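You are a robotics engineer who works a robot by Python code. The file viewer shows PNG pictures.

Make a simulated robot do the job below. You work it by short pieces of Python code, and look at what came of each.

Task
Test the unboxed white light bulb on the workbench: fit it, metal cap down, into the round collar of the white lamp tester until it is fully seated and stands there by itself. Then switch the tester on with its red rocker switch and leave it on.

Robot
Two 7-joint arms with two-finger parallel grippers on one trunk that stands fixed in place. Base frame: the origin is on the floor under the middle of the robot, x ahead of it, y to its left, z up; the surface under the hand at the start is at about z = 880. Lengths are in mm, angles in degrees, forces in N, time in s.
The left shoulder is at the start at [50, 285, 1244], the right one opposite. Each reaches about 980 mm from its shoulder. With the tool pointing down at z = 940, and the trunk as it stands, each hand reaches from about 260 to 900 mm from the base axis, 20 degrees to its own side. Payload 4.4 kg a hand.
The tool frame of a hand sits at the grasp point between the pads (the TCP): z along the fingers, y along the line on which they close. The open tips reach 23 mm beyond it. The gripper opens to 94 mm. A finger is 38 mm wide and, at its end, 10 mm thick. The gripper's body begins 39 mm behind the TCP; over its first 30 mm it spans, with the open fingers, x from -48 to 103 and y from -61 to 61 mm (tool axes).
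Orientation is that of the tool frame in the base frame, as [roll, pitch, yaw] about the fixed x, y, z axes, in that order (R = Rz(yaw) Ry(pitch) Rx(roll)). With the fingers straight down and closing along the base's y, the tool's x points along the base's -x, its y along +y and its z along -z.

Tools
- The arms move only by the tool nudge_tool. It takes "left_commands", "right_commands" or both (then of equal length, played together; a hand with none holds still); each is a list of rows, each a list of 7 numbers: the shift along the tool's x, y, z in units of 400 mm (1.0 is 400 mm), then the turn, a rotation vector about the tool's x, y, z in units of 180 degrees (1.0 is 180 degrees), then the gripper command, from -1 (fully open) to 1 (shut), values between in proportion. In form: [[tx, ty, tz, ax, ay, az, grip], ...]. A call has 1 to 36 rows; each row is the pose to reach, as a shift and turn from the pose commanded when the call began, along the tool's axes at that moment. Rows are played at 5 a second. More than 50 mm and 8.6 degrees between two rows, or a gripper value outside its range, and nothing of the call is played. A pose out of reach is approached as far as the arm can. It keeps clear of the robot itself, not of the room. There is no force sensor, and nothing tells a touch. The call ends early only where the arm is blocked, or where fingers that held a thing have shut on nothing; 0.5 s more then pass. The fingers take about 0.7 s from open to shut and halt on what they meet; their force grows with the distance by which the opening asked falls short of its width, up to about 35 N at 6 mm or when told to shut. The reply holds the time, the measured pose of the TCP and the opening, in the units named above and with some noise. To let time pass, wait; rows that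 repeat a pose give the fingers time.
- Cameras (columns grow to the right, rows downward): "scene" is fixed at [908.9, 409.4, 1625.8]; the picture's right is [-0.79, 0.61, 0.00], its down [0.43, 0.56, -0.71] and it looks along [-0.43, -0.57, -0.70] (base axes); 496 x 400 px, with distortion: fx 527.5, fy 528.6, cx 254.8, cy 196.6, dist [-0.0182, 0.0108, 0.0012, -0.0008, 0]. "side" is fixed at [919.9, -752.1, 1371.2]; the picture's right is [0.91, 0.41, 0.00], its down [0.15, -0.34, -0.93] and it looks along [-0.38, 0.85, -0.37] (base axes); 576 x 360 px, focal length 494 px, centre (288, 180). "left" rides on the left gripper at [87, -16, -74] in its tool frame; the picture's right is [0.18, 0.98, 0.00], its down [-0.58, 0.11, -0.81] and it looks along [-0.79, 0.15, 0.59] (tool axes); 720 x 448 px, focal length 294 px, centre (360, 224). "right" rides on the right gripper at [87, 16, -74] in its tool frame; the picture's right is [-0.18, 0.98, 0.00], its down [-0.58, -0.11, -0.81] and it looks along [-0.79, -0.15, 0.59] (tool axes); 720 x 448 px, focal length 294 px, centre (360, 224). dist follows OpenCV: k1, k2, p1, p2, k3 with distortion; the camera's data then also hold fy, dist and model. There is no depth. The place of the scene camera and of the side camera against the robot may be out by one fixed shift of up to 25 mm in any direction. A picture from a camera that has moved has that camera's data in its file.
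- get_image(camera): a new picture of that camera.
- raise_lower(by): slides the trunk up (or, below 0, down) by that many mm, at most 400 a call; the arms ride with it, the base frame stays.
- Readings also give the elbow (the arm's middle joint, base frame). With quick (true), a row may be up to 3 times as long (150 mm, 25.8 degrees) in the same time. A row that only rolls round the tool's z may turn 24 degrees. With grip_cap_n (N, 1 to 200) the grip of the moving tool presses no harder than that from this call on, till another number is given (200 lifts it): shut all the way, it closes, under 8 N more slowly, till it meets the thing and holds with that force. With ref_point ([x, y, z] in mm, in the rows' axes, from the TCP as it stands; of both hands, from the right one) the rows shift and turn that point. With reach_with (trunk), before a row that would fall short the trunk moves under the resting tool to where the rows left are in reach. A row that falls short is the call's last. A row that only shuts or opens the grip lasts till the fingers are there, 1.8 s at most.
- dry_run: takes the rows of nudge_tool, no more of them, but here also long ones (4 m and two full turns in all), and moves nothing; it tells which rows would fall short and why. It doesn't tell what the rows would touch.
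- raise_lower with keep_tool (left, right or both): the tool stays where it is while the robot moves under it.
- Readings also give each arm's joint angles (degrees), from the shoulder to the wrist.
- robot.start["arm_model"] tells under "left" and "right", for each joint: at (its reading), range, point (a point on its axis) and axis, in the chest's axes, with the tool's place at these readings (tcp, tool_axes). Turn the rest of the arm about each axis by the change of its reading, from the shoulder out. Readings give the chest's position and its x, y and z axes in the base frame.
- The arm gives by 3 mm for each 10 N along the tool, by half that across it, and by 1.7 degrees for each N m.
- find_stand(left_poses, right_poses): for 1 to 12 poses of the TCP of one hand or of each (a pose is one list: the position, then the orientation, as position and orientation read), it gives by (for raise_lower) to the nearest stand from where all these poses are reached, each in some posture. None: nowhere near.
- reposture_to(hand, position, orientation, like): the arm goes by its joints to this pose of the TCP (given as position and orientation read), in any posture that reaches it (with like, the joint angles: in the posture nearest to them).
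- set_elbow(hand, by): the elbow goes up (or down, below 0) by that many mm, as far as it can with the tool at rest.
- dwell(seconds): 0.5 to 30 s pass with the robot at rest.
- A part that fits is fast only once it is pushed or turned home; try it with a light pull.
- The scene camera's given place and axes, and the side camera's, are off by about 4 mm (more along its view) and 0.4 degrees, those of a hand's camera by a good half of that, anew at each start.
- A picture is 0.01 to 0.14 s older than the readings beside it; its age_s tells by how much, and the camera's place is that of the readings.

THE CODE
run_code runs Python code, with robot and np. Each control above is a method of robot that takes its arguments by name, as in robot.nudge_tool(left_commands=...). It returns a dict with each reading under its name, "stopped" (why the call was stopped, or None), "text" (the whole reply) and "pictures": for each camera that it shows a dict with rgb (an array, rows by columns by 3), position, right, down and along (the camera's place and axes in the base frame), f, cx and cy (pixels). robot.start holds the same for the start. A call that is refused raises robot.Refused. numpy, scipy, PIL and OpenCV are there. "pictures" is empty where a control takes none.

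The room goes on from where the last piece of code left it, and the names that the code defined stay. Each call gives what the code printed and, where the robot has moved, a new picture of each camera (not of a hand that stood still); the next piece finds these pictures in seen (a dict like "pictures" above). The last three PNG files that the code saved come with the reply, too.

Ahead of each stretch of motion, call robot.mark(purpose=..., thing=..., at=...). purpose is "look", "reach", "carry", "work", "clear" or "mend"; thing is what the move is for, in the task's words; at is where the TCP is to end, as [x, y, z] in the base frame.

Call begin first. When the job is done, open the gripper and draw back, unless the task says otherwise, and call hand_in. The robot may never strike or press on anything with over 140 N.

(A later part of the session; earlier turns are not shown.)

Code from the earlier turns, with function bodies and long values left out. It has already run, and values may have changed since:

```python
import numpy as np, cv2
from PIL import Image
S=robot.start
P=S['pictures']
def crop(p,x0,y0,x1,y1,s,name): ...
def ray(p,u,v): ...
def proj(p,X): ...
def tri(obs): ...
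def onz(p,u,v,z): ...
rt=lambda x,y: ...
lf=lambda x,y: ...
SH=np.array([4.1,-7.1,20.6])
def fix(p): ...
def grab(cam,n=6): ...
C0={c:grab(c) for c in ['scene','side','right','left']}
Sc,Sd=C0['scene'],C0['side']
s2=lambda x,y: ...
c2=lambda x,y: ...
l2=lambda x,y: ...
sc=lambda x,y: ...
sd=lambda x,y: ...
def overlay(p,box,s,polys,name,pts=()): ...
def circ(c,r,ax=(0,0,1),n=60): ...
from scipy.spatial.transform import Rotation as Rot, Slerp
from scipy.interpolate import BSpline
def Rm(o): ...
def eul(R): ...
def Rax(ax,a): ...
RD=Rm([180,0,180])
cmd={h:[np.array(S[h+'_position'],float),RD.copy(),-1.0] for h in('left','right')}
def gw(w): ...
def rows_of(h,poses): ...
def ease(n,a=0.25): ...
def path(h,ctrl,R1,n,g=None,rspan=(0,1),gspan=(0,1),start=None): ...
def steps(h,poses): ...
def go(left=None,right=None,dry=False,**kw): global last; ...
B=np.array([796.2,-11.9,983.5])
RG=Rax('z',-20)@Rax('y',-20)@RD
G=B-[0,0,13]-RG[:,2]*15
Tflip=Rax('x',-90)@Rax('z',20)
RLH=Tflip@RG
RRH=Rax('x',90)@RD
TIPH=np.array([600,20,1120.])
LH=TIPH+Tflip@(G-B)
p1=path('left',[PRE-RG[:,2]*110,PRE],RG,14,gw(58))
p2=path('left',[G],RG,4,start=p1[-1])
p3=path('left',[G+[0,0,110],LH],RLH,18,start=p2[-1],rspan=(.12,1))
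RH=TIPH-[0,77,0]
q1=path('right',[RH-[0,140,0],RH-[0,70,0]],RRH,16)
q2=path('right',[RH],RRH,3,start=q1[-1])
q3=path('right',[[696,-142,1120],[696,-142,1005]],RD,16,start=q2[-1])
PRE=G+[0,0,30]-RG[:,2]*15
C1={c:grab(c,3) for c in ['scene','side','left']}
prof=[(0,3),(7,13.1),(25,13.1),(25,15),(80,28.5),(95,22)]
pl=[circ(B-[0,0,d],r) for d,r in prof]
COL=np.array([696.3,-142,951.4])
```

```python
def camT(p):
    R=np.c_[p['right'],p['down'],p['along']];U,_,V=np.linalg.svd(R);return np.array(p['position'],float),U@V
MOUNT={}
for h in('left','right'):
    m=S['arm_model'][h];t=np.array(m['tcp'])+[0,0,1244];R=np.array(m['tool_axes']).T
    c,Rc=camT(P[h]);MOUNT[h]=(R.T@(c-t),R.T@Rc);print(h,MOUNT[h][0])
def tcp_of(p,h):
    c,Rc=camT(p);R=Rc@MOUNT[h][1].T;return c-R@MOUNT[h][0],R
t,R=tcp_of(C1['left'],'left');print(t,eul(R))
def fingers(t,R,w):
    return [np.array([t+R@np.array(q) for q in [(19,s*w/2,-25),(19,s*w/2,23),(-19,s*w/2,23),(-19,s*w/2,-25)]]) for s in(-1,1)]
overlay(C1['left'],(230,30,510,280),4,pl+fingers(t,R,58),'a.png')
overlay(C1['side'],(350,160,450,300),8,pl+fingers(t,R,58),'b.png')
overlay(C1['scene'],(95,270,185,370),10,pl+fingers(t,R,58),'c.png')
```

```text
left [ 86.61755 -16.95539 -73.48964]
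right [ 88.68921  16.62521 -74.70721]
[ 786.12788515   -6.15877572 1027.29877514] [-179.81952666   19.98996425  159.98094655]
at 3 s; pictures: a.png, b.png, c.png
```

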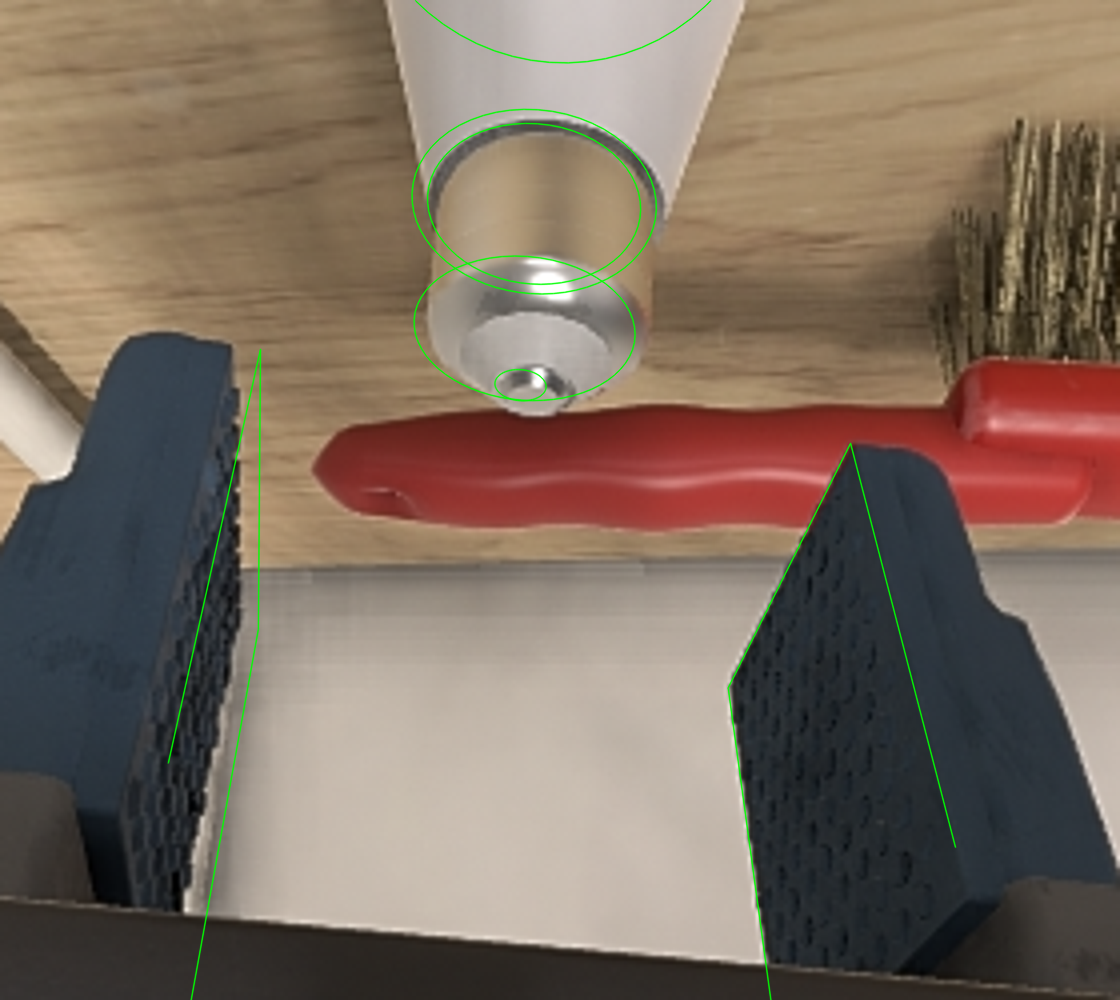

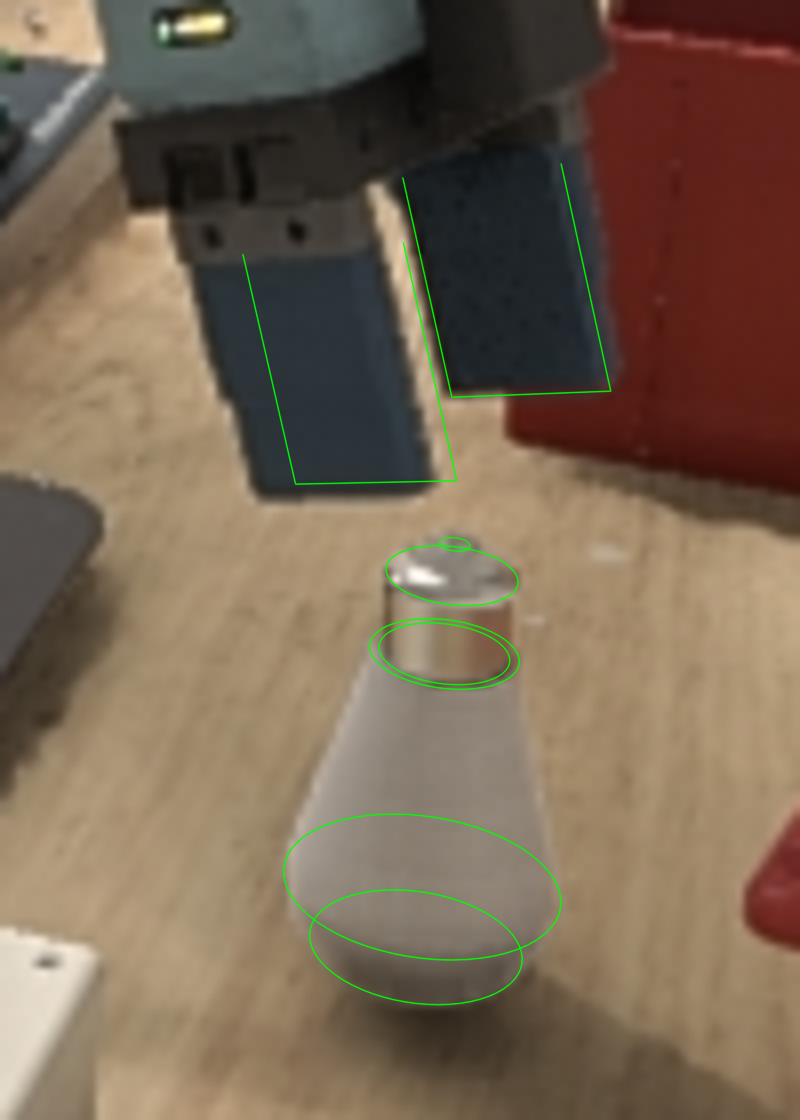

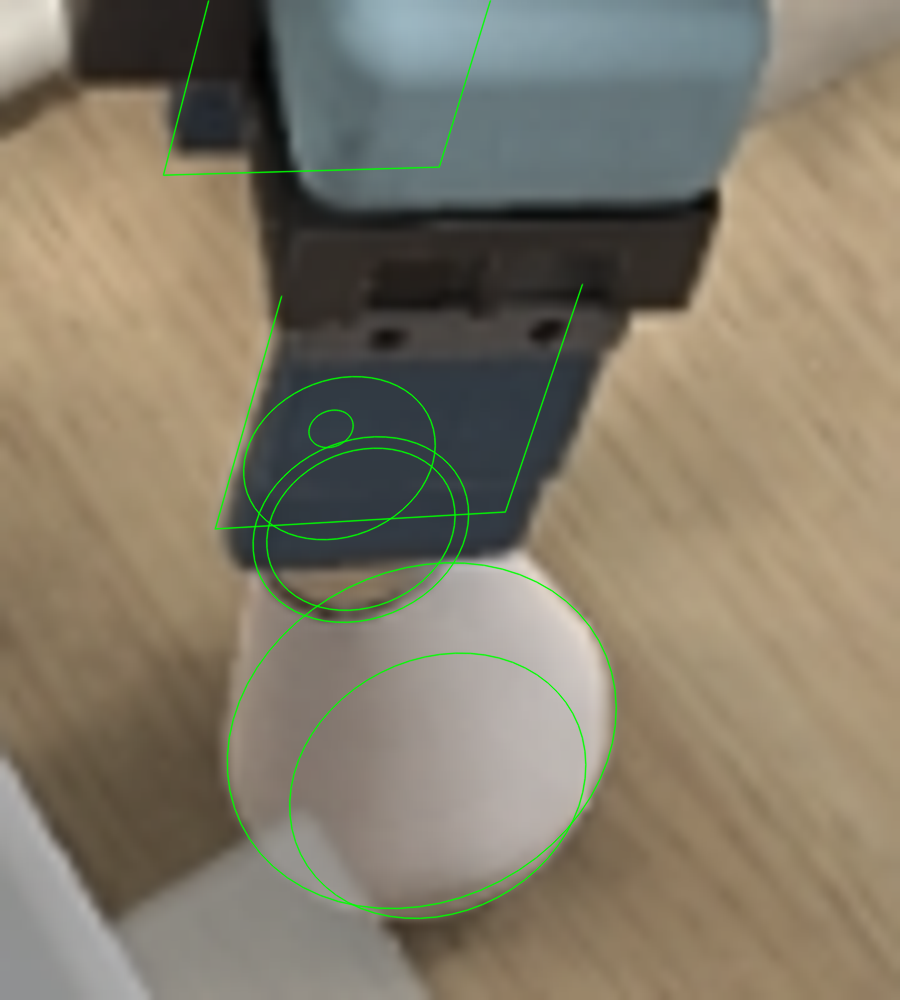

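```python
G2=G+RG[:,1]*0.8+[0,0,0.3]
ps=path('left',[G2+[0,0,15],G2],RG,5)
go(left=ps)
go(left=[(G2,RG,1.0)],grip_cap_n=22)
C2={c:grab(c,3) for c in ['scene','side','left']}
overlay(C2['left'],(230,30,510,280),4,pl,'a.png')
overlay(C2['side'],(350,160,450,300),8,pl,'b.png')
```

```text
left steps [11.6  0. ]
left cmd [791.7  -9.4 984.9] [180.  20. 160.]
None
clock: 4.5
left_position: [791.0, -7.6, 983.8]
left_orientation: [-179.9, 19.8, 159.8]
left_grip_width: 57.9
left_joint angles: [81.3, 4.7, -90.5, 53.7, 73.4, -66.6, 31.8]
left_elbow: [467.1, 299.7, 1181.4]
right_position: [583.9, -367.7, 1181.6]
right_orientation: [180.0, 0.0, 180.0]
right_grip_width: 94.2
right_joint angles: [72.6, 52.5, -52.4, 101.7, -96.2, 115.1, -135.7]
right_elbow: [309.9, -609.1, 1177.4]
left joints allow a turn about the tool's z of: [200.0, -140.0]
trunk travel left (down, up): [-324.0, 240.0]
chest position: [0.9, -0.3, 1245.0]
chest axes: [[1.0, 0.0, 0.0], [0.0, 1.0, 0.0001], [0.0, -0.0001, 1.0]]
left steps [0. 0.]
left cmd [791.7  -9.4 984.9] [180.  20. 160.]
None
clock: 6.3
left_position: [791.1, -7.9, 984.8]
left_orientation: [-179.9, 19.8, 159.8]
left_grip_width: 25.0
left_joint angles: [81.3, 4.9, -90.5, 53.8, 73.4, -66.6, 31.8]
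left_elbow: [464.0, 302.5, 1180.6]
right_position: [583.9, -367.6, 1181.6]
right_orientation: [180.0, 0.0, 180.0]
right_grip_width: 94.2
right_joint angles: [72.6, 52.5, -52.4, 101.7, -96.2, 115.0, -135.7]
right_elbow: [314.5, -605.6, 1175.7]
left joints allow a turn about the tool's z of: [200.0, -140.0]
trunk travel left (down, up): [-324.0, 240.0]
chest position: [0.9, -0.1, 1244.9]
chest axes: [[1.0, 0.0, 0.0], [0.0, 1.0, -0.0001], [0.0, 0.0001, 1.0]]
at 6 s; pictures: scene, left, side, a.png, b.png
```

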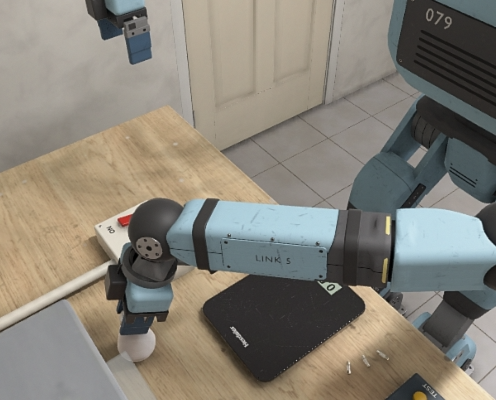

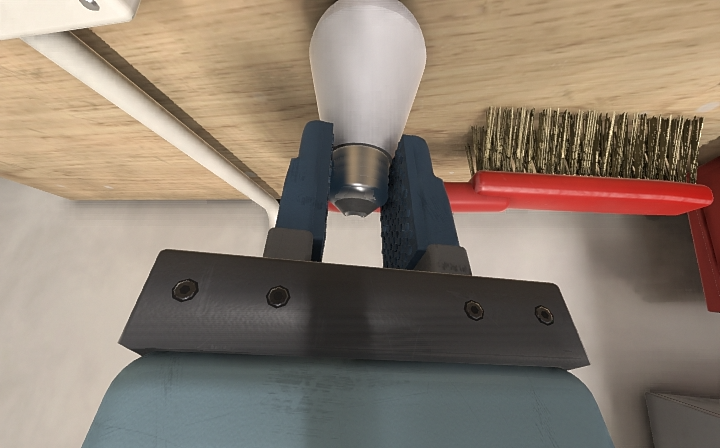

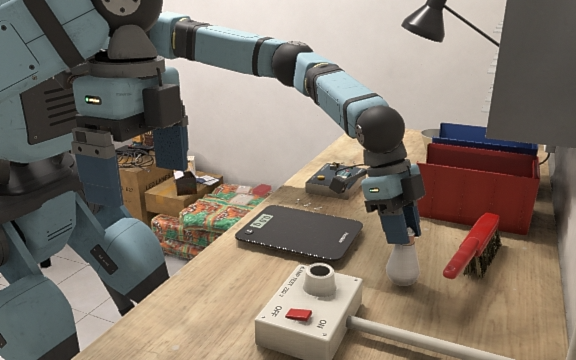

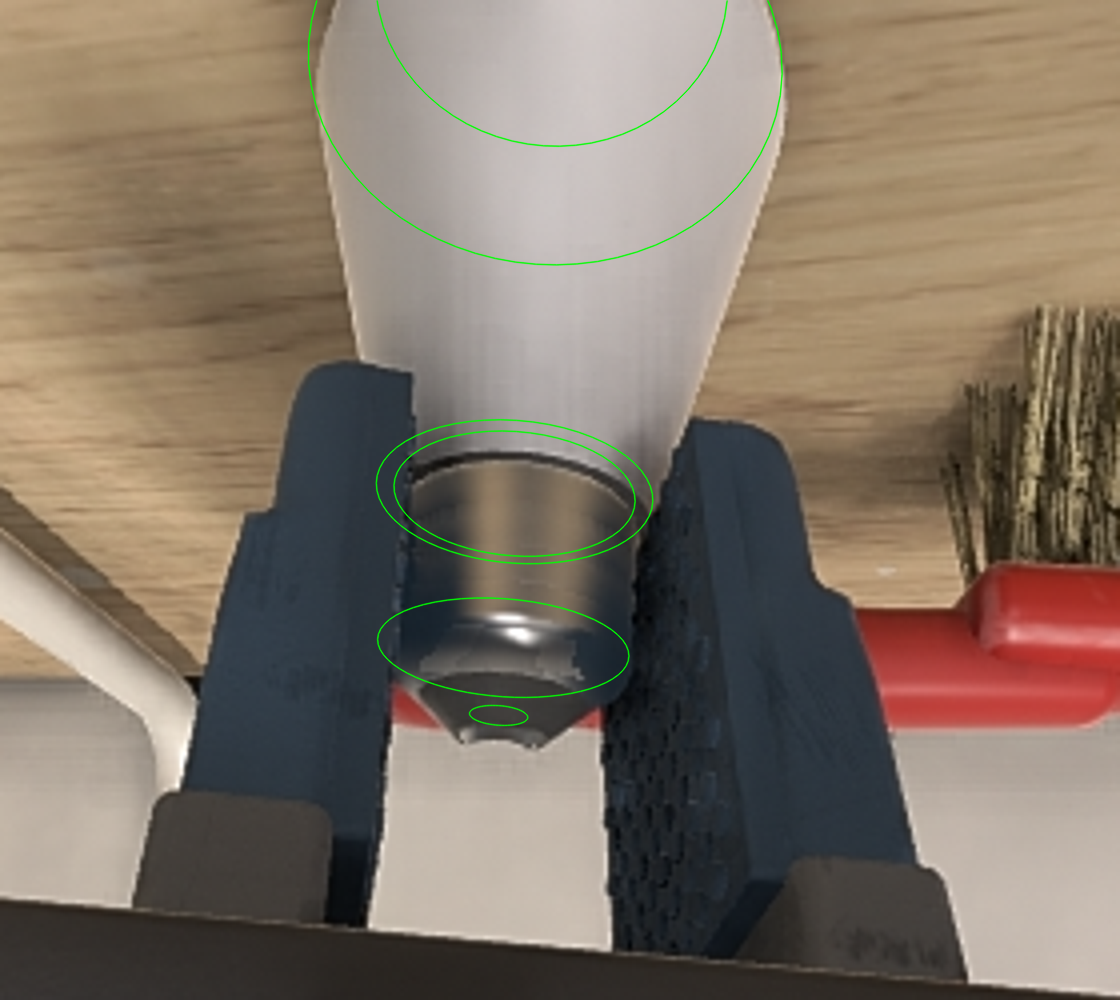

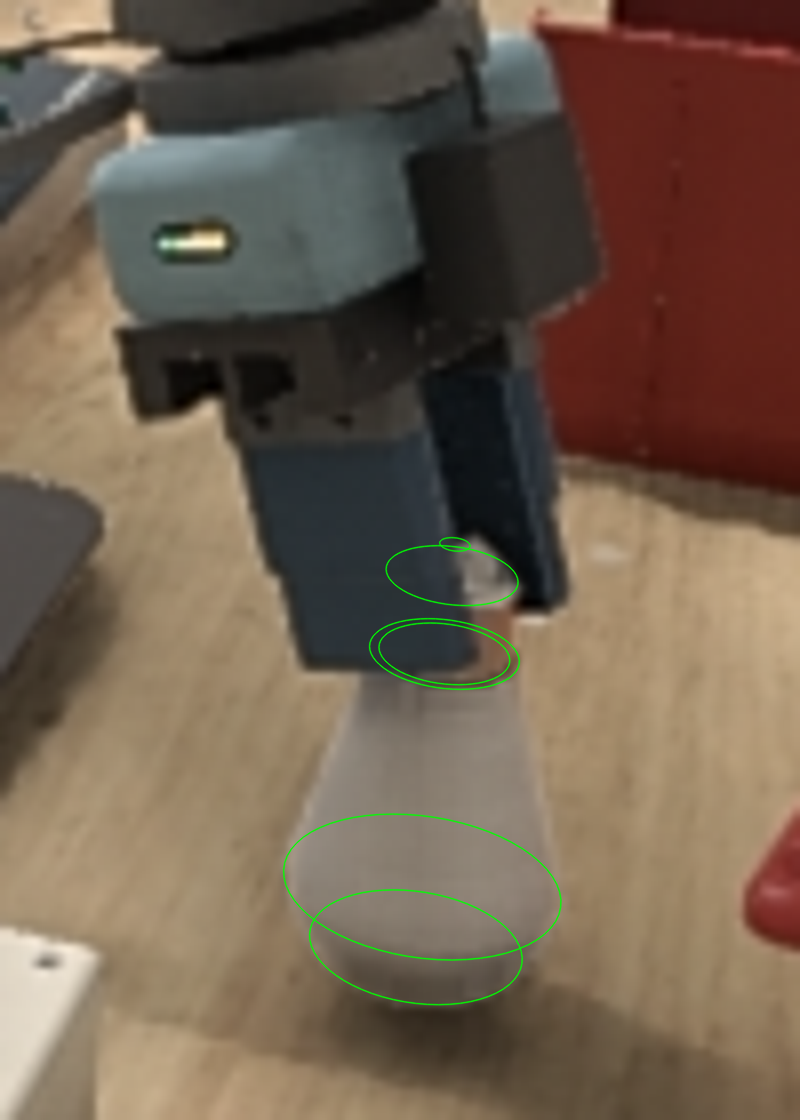

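```python
robot.mark(purpose='carry',thing='white light bulb',at=LH.round(1).tolist())
pL=path('left',[G+[0,0,130],LH],RLH,20,rspan=(.14,1))
pR=path('right',[RH-[0,150,0],RH-[0,68,0]],RRH,20)
r=go(left=pL,right=pR,dry=True)
if 'every row' in r['text']:
    go(left=pL,right=pR)
    C3={c:grab(c,3) for c in ['scene','side','left','right']}
    def bulb(tip,a): return [circ(np.array(tip)+np.array(a)*d,r,a) for d,r in prof]
    pl=bulb(TIPH,[0,-1,0])
    overlay(C3['left'],(230,0,510,250),4,pl,'a.png')
    overlay(C3['right'],(210,0,490,250),4,pl,'b.png')
    overlay(C3['scene'],(120,50,340,230),5,pl,'c.png')
```

```text
left steps [18.1  7.1]
right steps [16.8  6. ]
every row is in reach
left steps [18.1  7.1]
right steps [16.8  6. ]
left cmd [ 594.9   21.1 1120. ] [ -90.    0. -160.]
right cmd [ 600. -125. 1120.] [ 90.   0. 180.]
None
clock: 10.7
left_position: [595.0, 22.3, 1119.2]
left_orientation: [-90.1, -0.2, -160.1]
left_grip_width: 25.0
left_joint angles: [50.9, 34.0, -58.6, 107.6, 93.4, -17.5, 59.1]
left_elbow: [332.7, 503.7, 1027.6]
right_position: [600.4, -124.4, 1119.5]
right_orientation: [90.1, -0.2, -179.9]
right_grip_width: 94.2
right_joint angles: [37.2, 29.4, -30.0, 98.9, -61.2, 59.6, -149.7]
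right_elbow: [288.0, -483.3, 962.0]
left joints allow a turn about the tool's z of: [230.0, -170.0]
right joints allow a turn about the tool's z of: [360.0, -30.0]
trunk travel left (down, up): [-324.0, 240.0]
chest position: [1.0, -0.3, 1244.6]
chest axes: [[1.0, 0.0001, -0.0001], [-0.0001, 1.0, 0.0001], [0.0001, -0.0001, 1.0]]
at 11 s; pictures: scene, right, left, side, a.png, b.png, c.png
```

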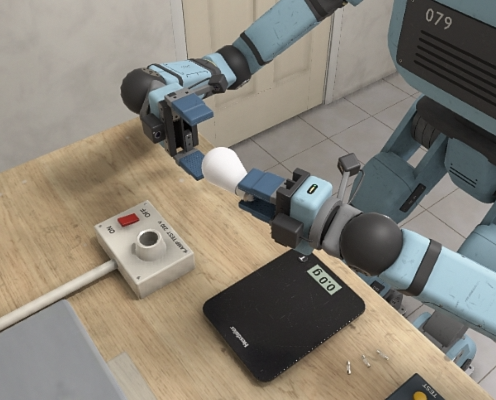

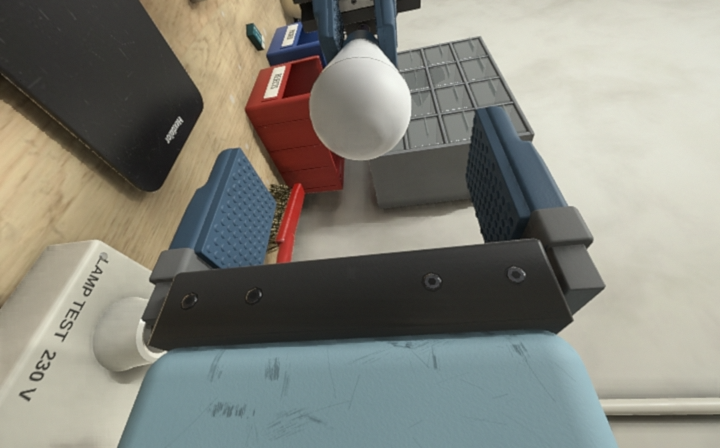

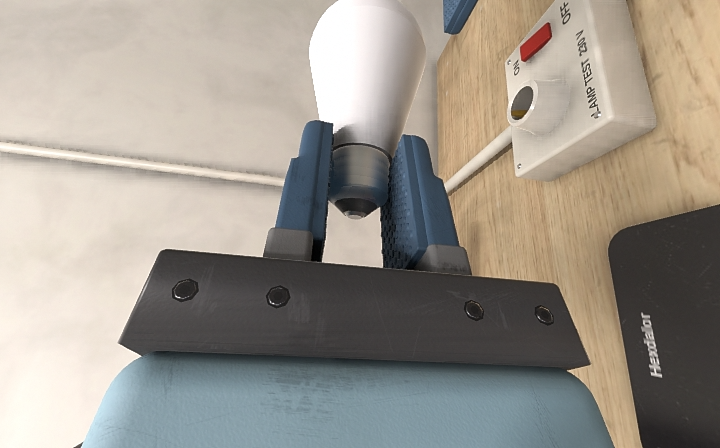

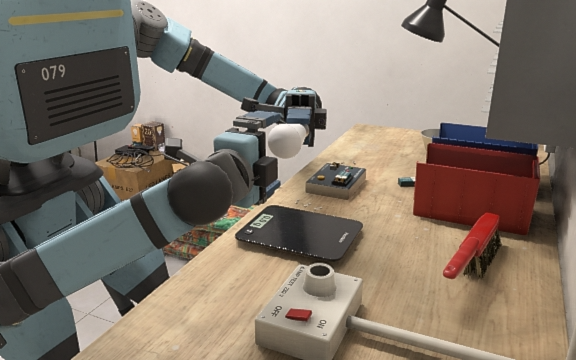

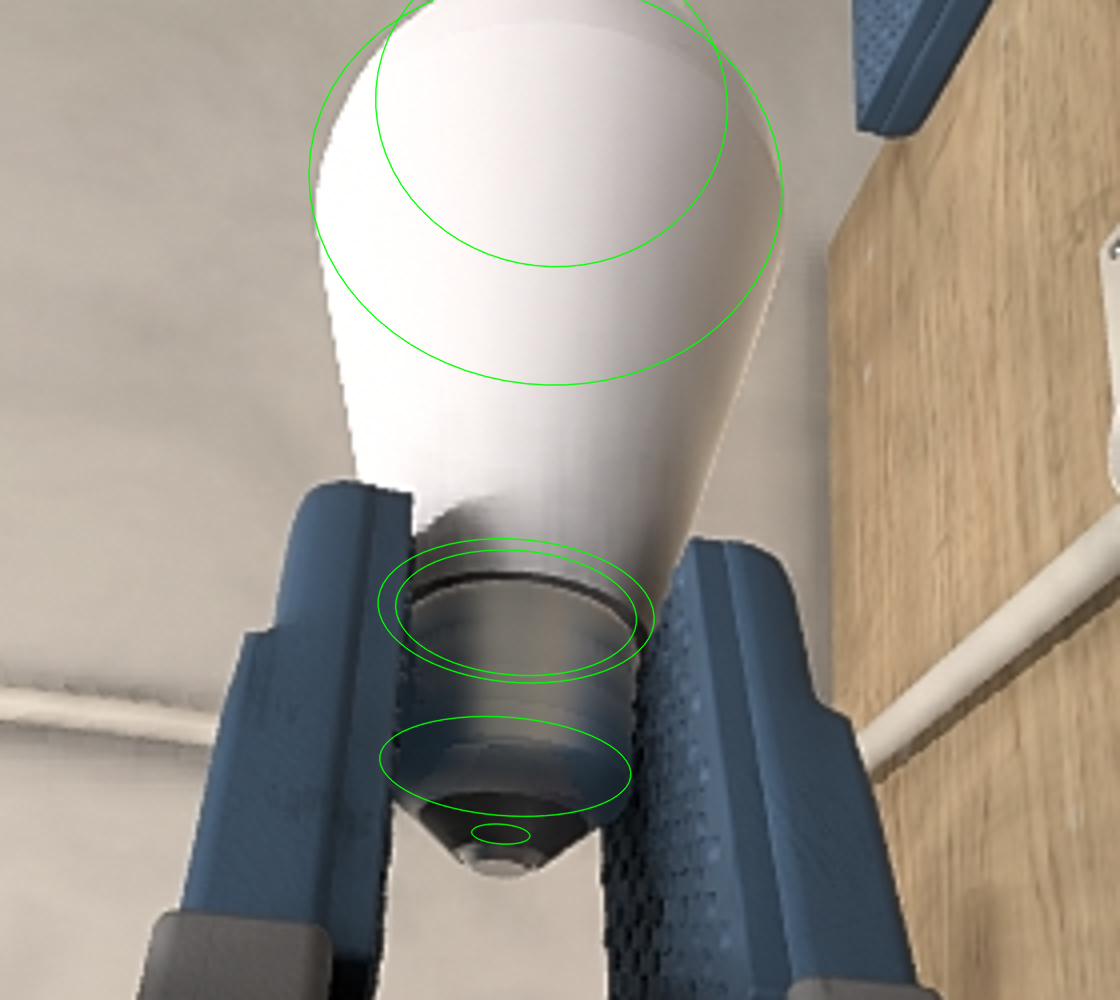

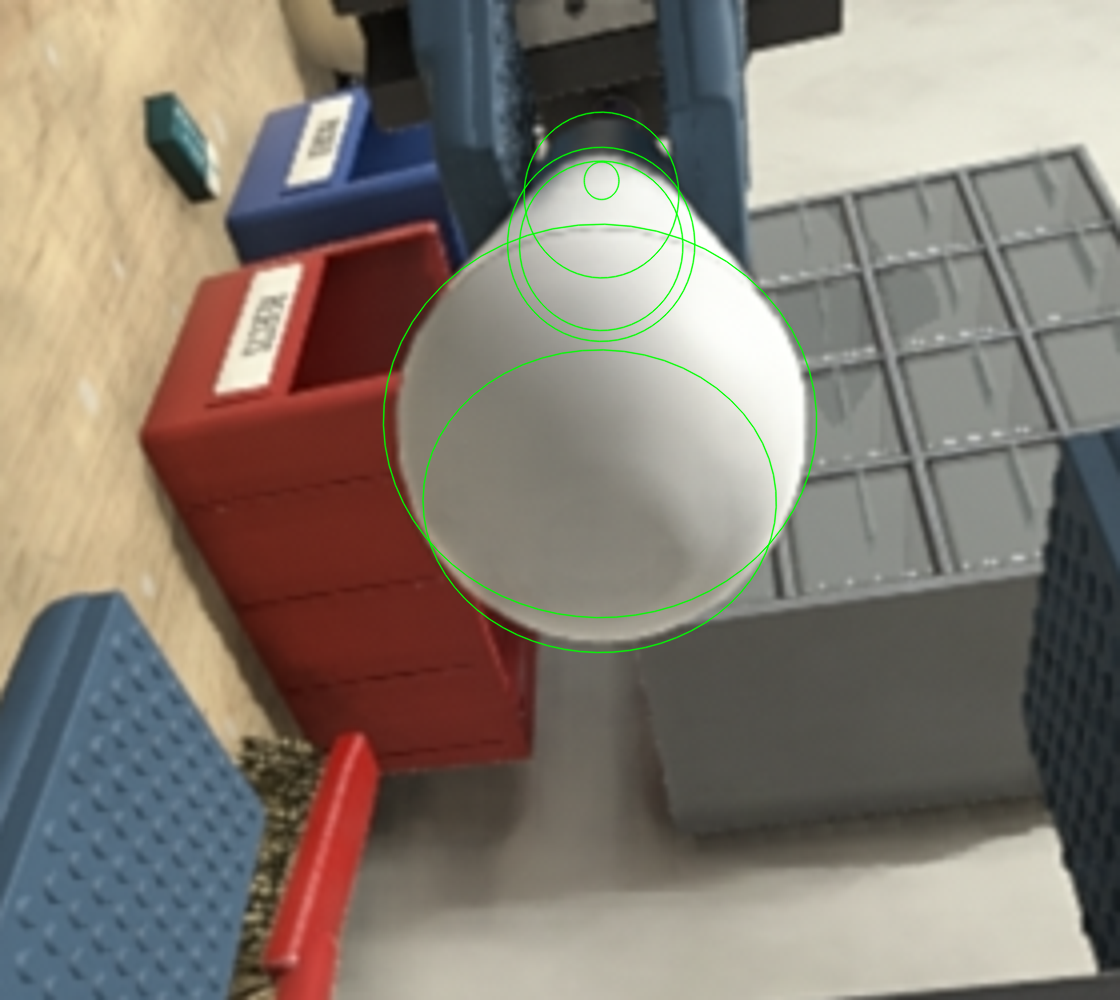

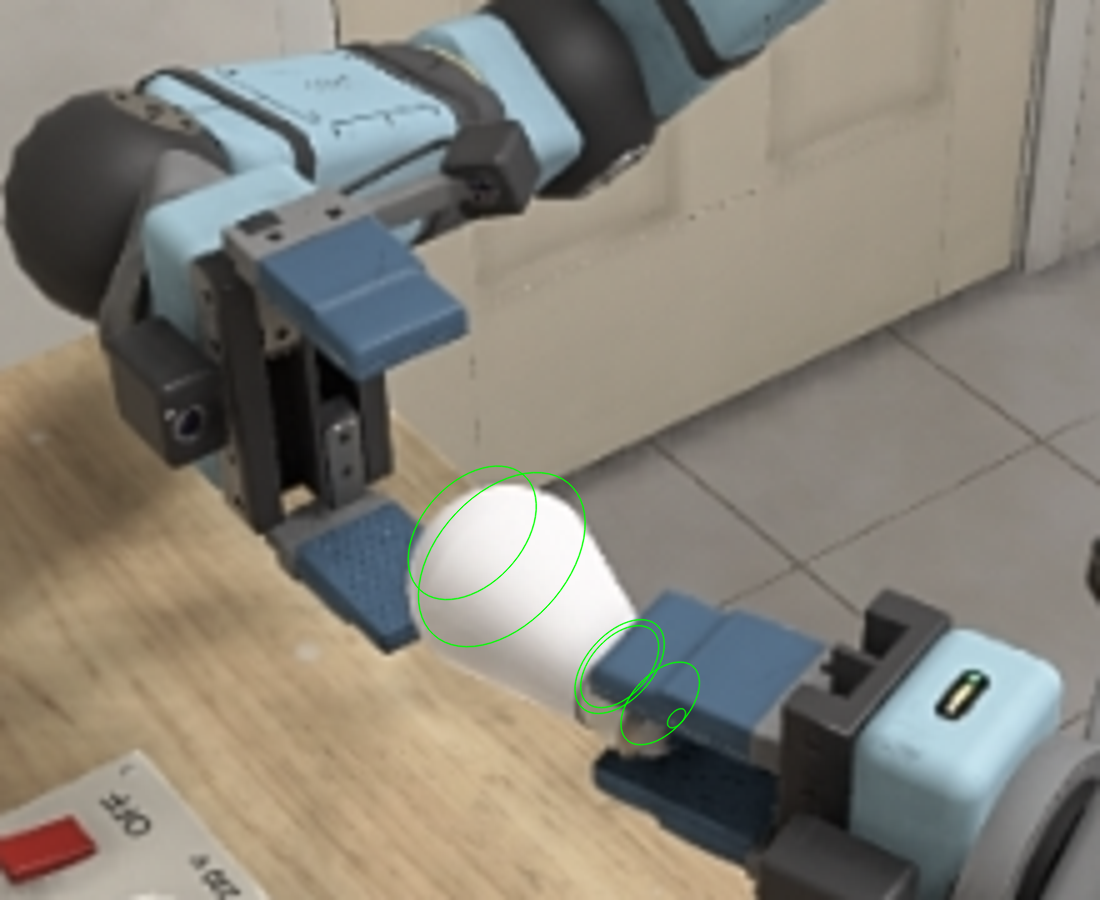

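```python
RH2=np.array([600,-52,1119.8])
robot.mark(purpose='reach',thing='white light bulb',at=RH2.tolist())
go(right=path('right',[RH2],RRH,5,gw(74)))
go(right=[(RH2,RRH,1.0)],grip_cap_n=28)
C4={c:grab(c,3) for c in ['scene','side','left','right']}
overlay(C4['left'],(230,0,510,250),4,pl,'a.png')
overlay(C4['right'],(210,50,510,300),4,pl,'b.png')
overlay(C4['scene'],(120,50,340,230),5,[],'c.png')
```

```text
right steps [19.2  0. ]
right cmd [ 600.   -52.  1119.8] [ 90.   0. 180.]
None
clock: 12.3
left_position: [595.1, 22.5, 1119.1]
left_orientation: [-90.1, -0.2, -160.1]
left_grip_width: 25.0
left_joint angles: [50.9, 34.0, -58.6, 107.6, 93.4, -17.6, 59.1]
left_elbow: [332.7, 503.7, 1027.6]
right_position: [598.9, -53.0, 1119.4]
right_orientation: [90.2, 0.0, -179.8]
right_grip_width: 73.2
right_joint angles: [40.0, 23.4, -35.4, 98.0, -67.1, 54.6, -146.8]
right_elbow: [311.9, -438.6, 956.0]
right joints allow a turn about the tool's z of: [360.0, -30.0]
trunk travel left (down, up): [-324.0, 240.0]
chest position: [0.9, -0.2, 1244.6]
chest axes: [[1.0, 0.0, 0.0], [0.0, 1.0, 0.0], [0.0, 0.0, 1.0]]
right steps [0. 0.]
right cmd [ 600.   -52.  1119.8] [ 90.   0. 180.]
None
clock: 13.5
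left_position: [595.1, 22.4, 1119.1]
left_orientation: [-90.1, 0.0, -160.1]
left_grip_width: 25.0
left_joint angles: [51.0, 34.0, -58.7, 107.6, 93.2, -17.6, 59.2]
left_elbow: [332.7, 503.7, 1027.6]
right_position: [599.0, -52.7, 1119.2]
right_orientation: [89.9, 0.0, -179.8]
right_grip_width: 54.8
right_joint angles: [39.9, 23.3, -35.3, 97.9, -67.0, 54.7, -147.1]
right_elbow: [312.2, -440.1, 954.6]
right joints allow a turn about the tool's z of: [360.0, -30.0]
trunk travel left (down, up): [-324.0, 240.0]
chest position: [0.9, -0.2, 1244.6]
chest axes: [[1.0, 0.0, 0.0], [0.0, 1.0, 0.0], [0.0, 0.0, 1.0]]
at 13 s; pictures: scene, right, side, a.png, b.png, c.png
```

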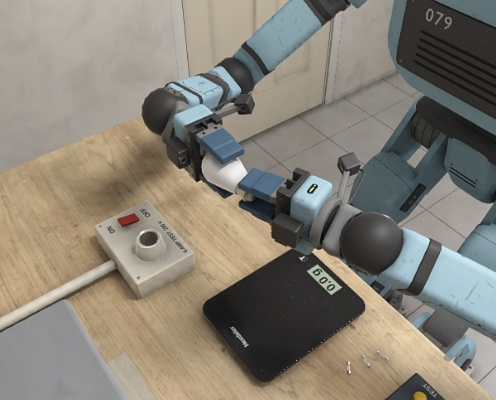

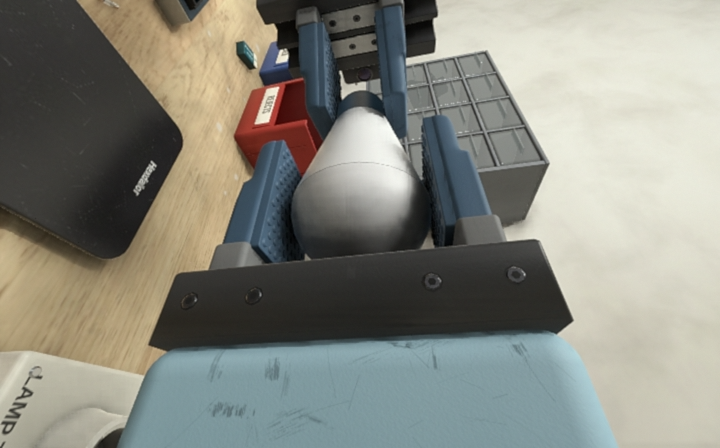

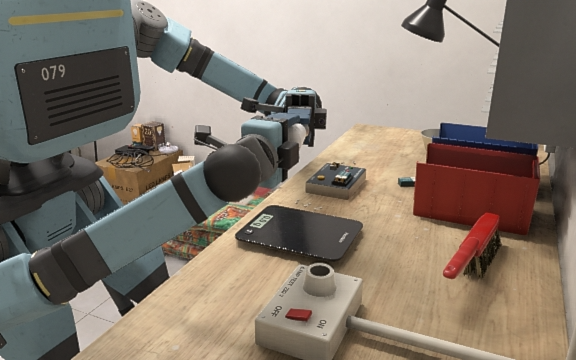

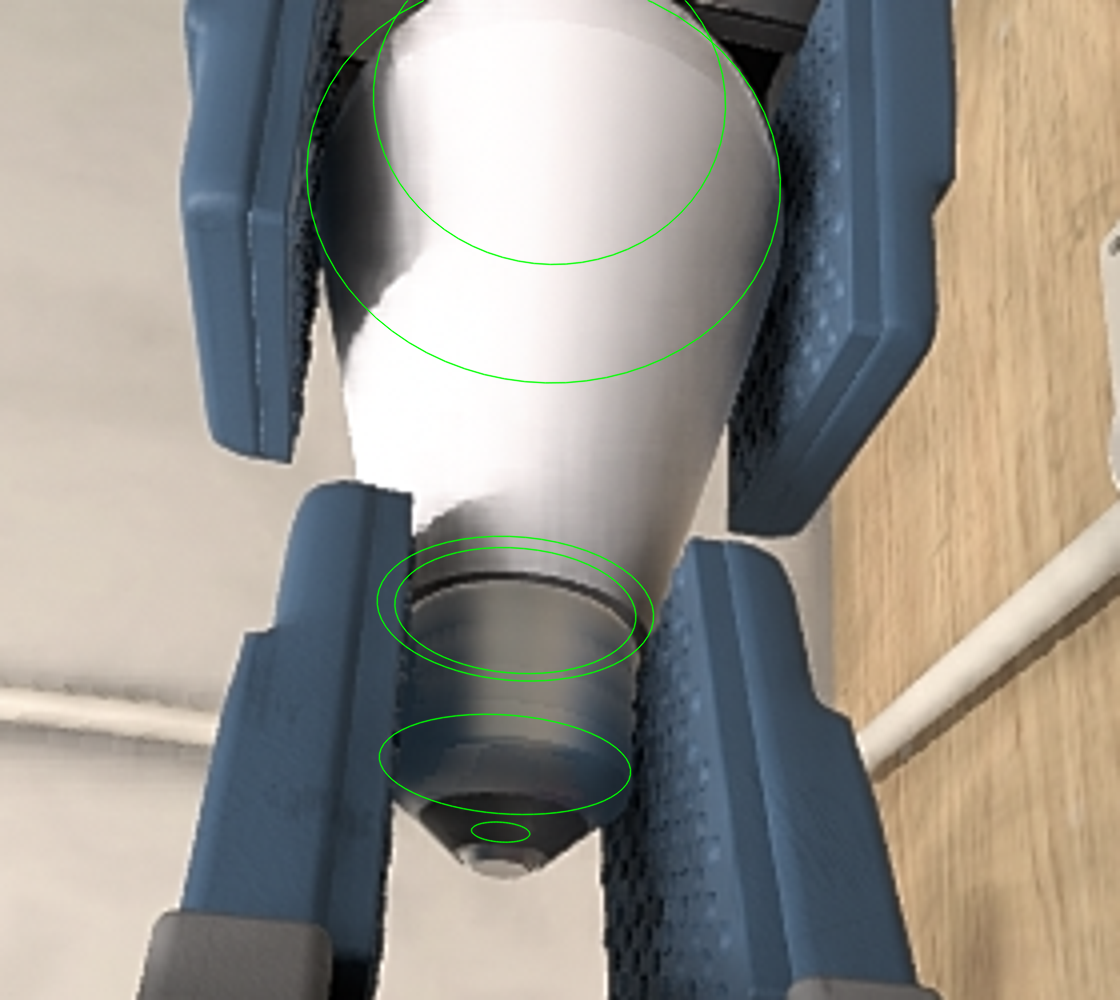

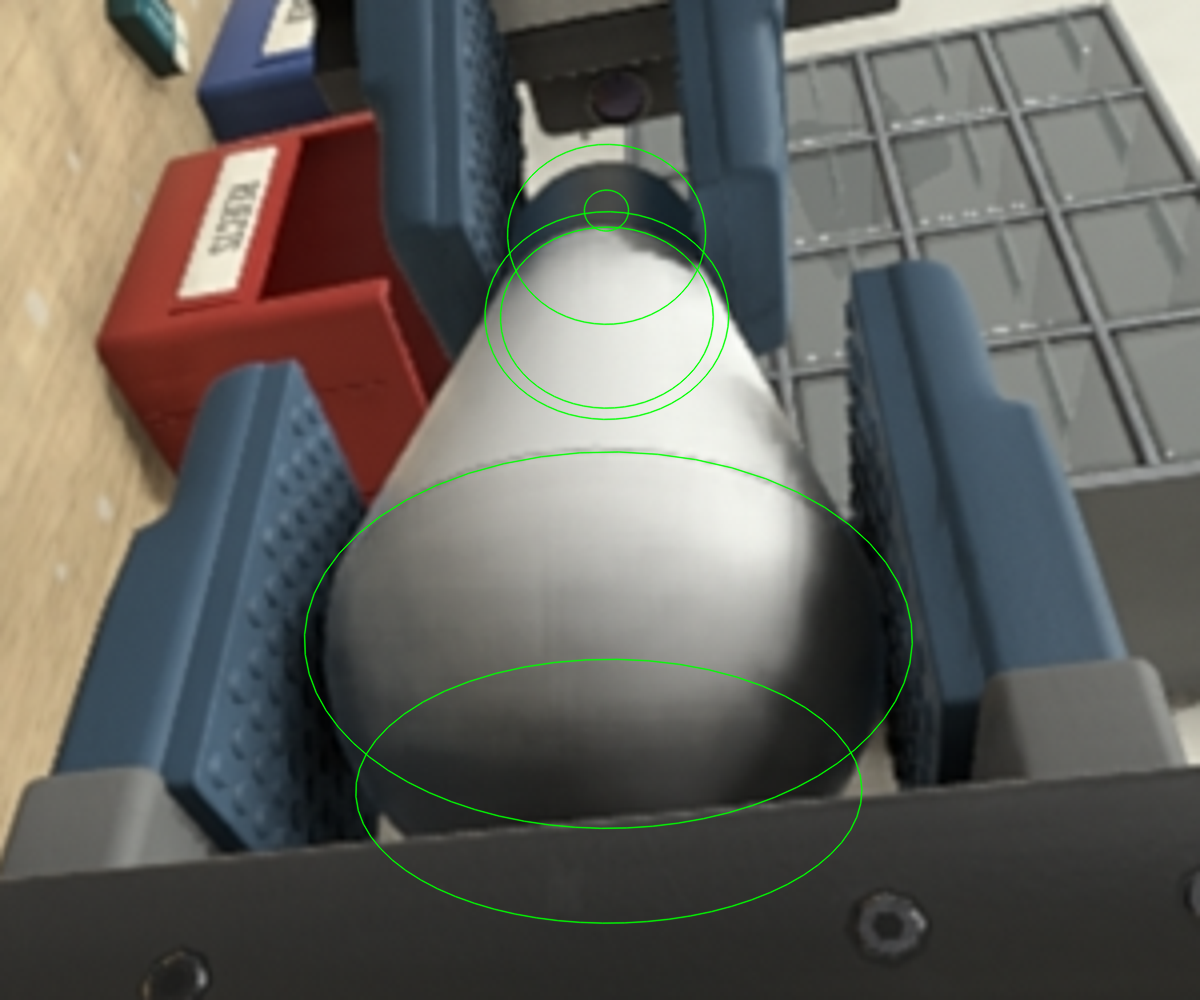

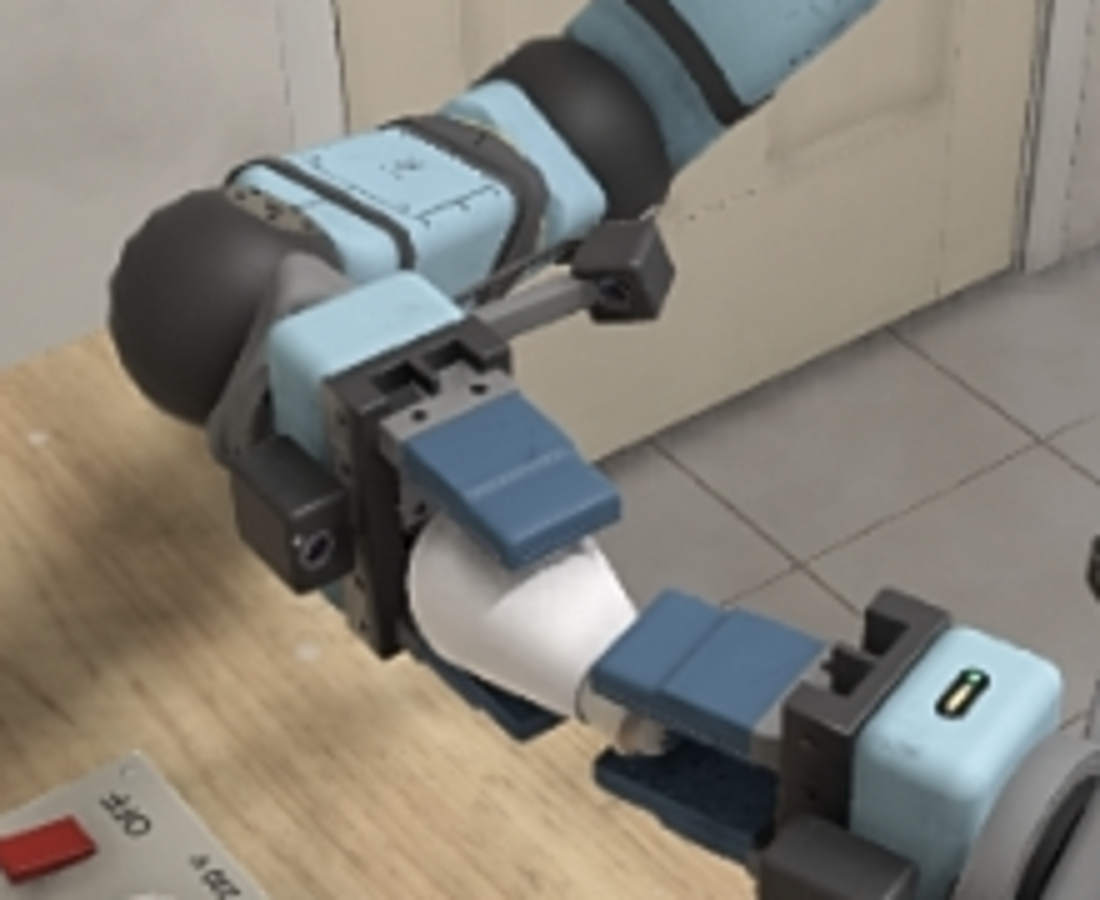

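```python
LB=np.array([562,108,1105.])
robot.mark(purpose='clear',thing='white light bulb',at=LB.tolist())
o=[(LH,RLH,gw(60))]
go(left=o+path('left',[LH-RLH[:,2]*50,LB],RLH,5,gw(70),start=o[0]))
HOV=np.array([696.5,-142,1037.])
robot.mark(purpose='carry',thing='white light bulb',at=HOV.tolist())
pR=path('right',[[690,-140,1120],HOV],RD,16,rspan=(0,.93))
r=go(right=pR,dry=True)
if 'every row' in r['text']:
    go(right=pR)
    C5={c:grab(c,5) for c in ['scene','side','left','right']}
    prof=[(0,3),(9,13.1),(25,13.1),(77,27.5)]
    pl=bulb(HOV-[0,0,74.5],[0,0,1])+[circ(COL,15),circ(COL,20.5)]
    overlay(C5['side'],(290,215,355,305),12,pl,'a.png')
    overlay(C5['scene'],(110,190,180,270),12,pl,'b.png')
    overlay(C5['right'],(290,40,430,170),8,pl,'c.png')
```

```text
left steps [24.9  0. ]
left cmd [ 562.  108. 1105.] [ -90.    0. -160.]
None
clock: 15.6
left_position: [561.4, 110.2, 1105.0]
left_orientation: [-90.1, 0.1, -159.9]
left_grip_width: 69.5
left_joint angles: [39.6, 43.8, -48.0, 114.6, 108.3, -22.2, 43.1]
left_elbow: [263.3, 564.9, 1012.4]
right_position: [600.8, -52.1, 1119.4]
right_orientation: [89.9, 0.0, -179.8]
right_grip_width: 54.8
right_joint angles: [40.0, 23.3, -35.2, 98.0, -67.0, 54.7, -147.0]
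right_elbow: [311.2, -443.0, 956.4]
left joints allow a turn about the tool's z of: [220.0, -170.0]
trunk travel left (down, up): [-324.0, 240.0]
chest position: [-0.4, -0.0, 1243.9]
chest axes: [[1.0, 0.0001, 0.0], [-0.0001, 1.0, 0.0001], [0.0, -0.0001, 1.0]]
right steps [14.5  8.1]
every row is in reach
right steps [14.5  8.1]
right cmd [ 696.5 -142.  1037. ] [-180.    0. -180.]
None
clock: 19.0
left_position: [561.8, 109.9, 1105.1]
left_orientation: [-90.1, 0.1, -159.9]
left_grip_width: 69.5
left_joint angles: [39.6, 43.8, -48.0, 114.6, 108.2, -22.2, 43.2]
left_elbow: [263.3, 564.9, 1012.4]
right_position: [695.6, -142.8, 1037.1]
right_orientation: [-180.0, 0.0, -179.9]
right_grip_width: 54.8
right_joint angles: [76.0, 24.2, -73.9, 78.0, -104.7, 97.1, -129.0]
right_elbow: [431.7, -441.1, 1153.4]
right joints allow a turn about the tool's z of: [310.0, -40.0]
trunk travel left (down, up): [-324.0, 240.0]
chest position: [-0.3, 0.1, 1243.9]
chest axes: [[1.0, 0.0, -0.0001], [0.0, 1.0, 0.0], [0.0001, 0.0, 1.0]]
at 19 s; pictures: scene, right, left, side, a.png, b.png, c.png
```

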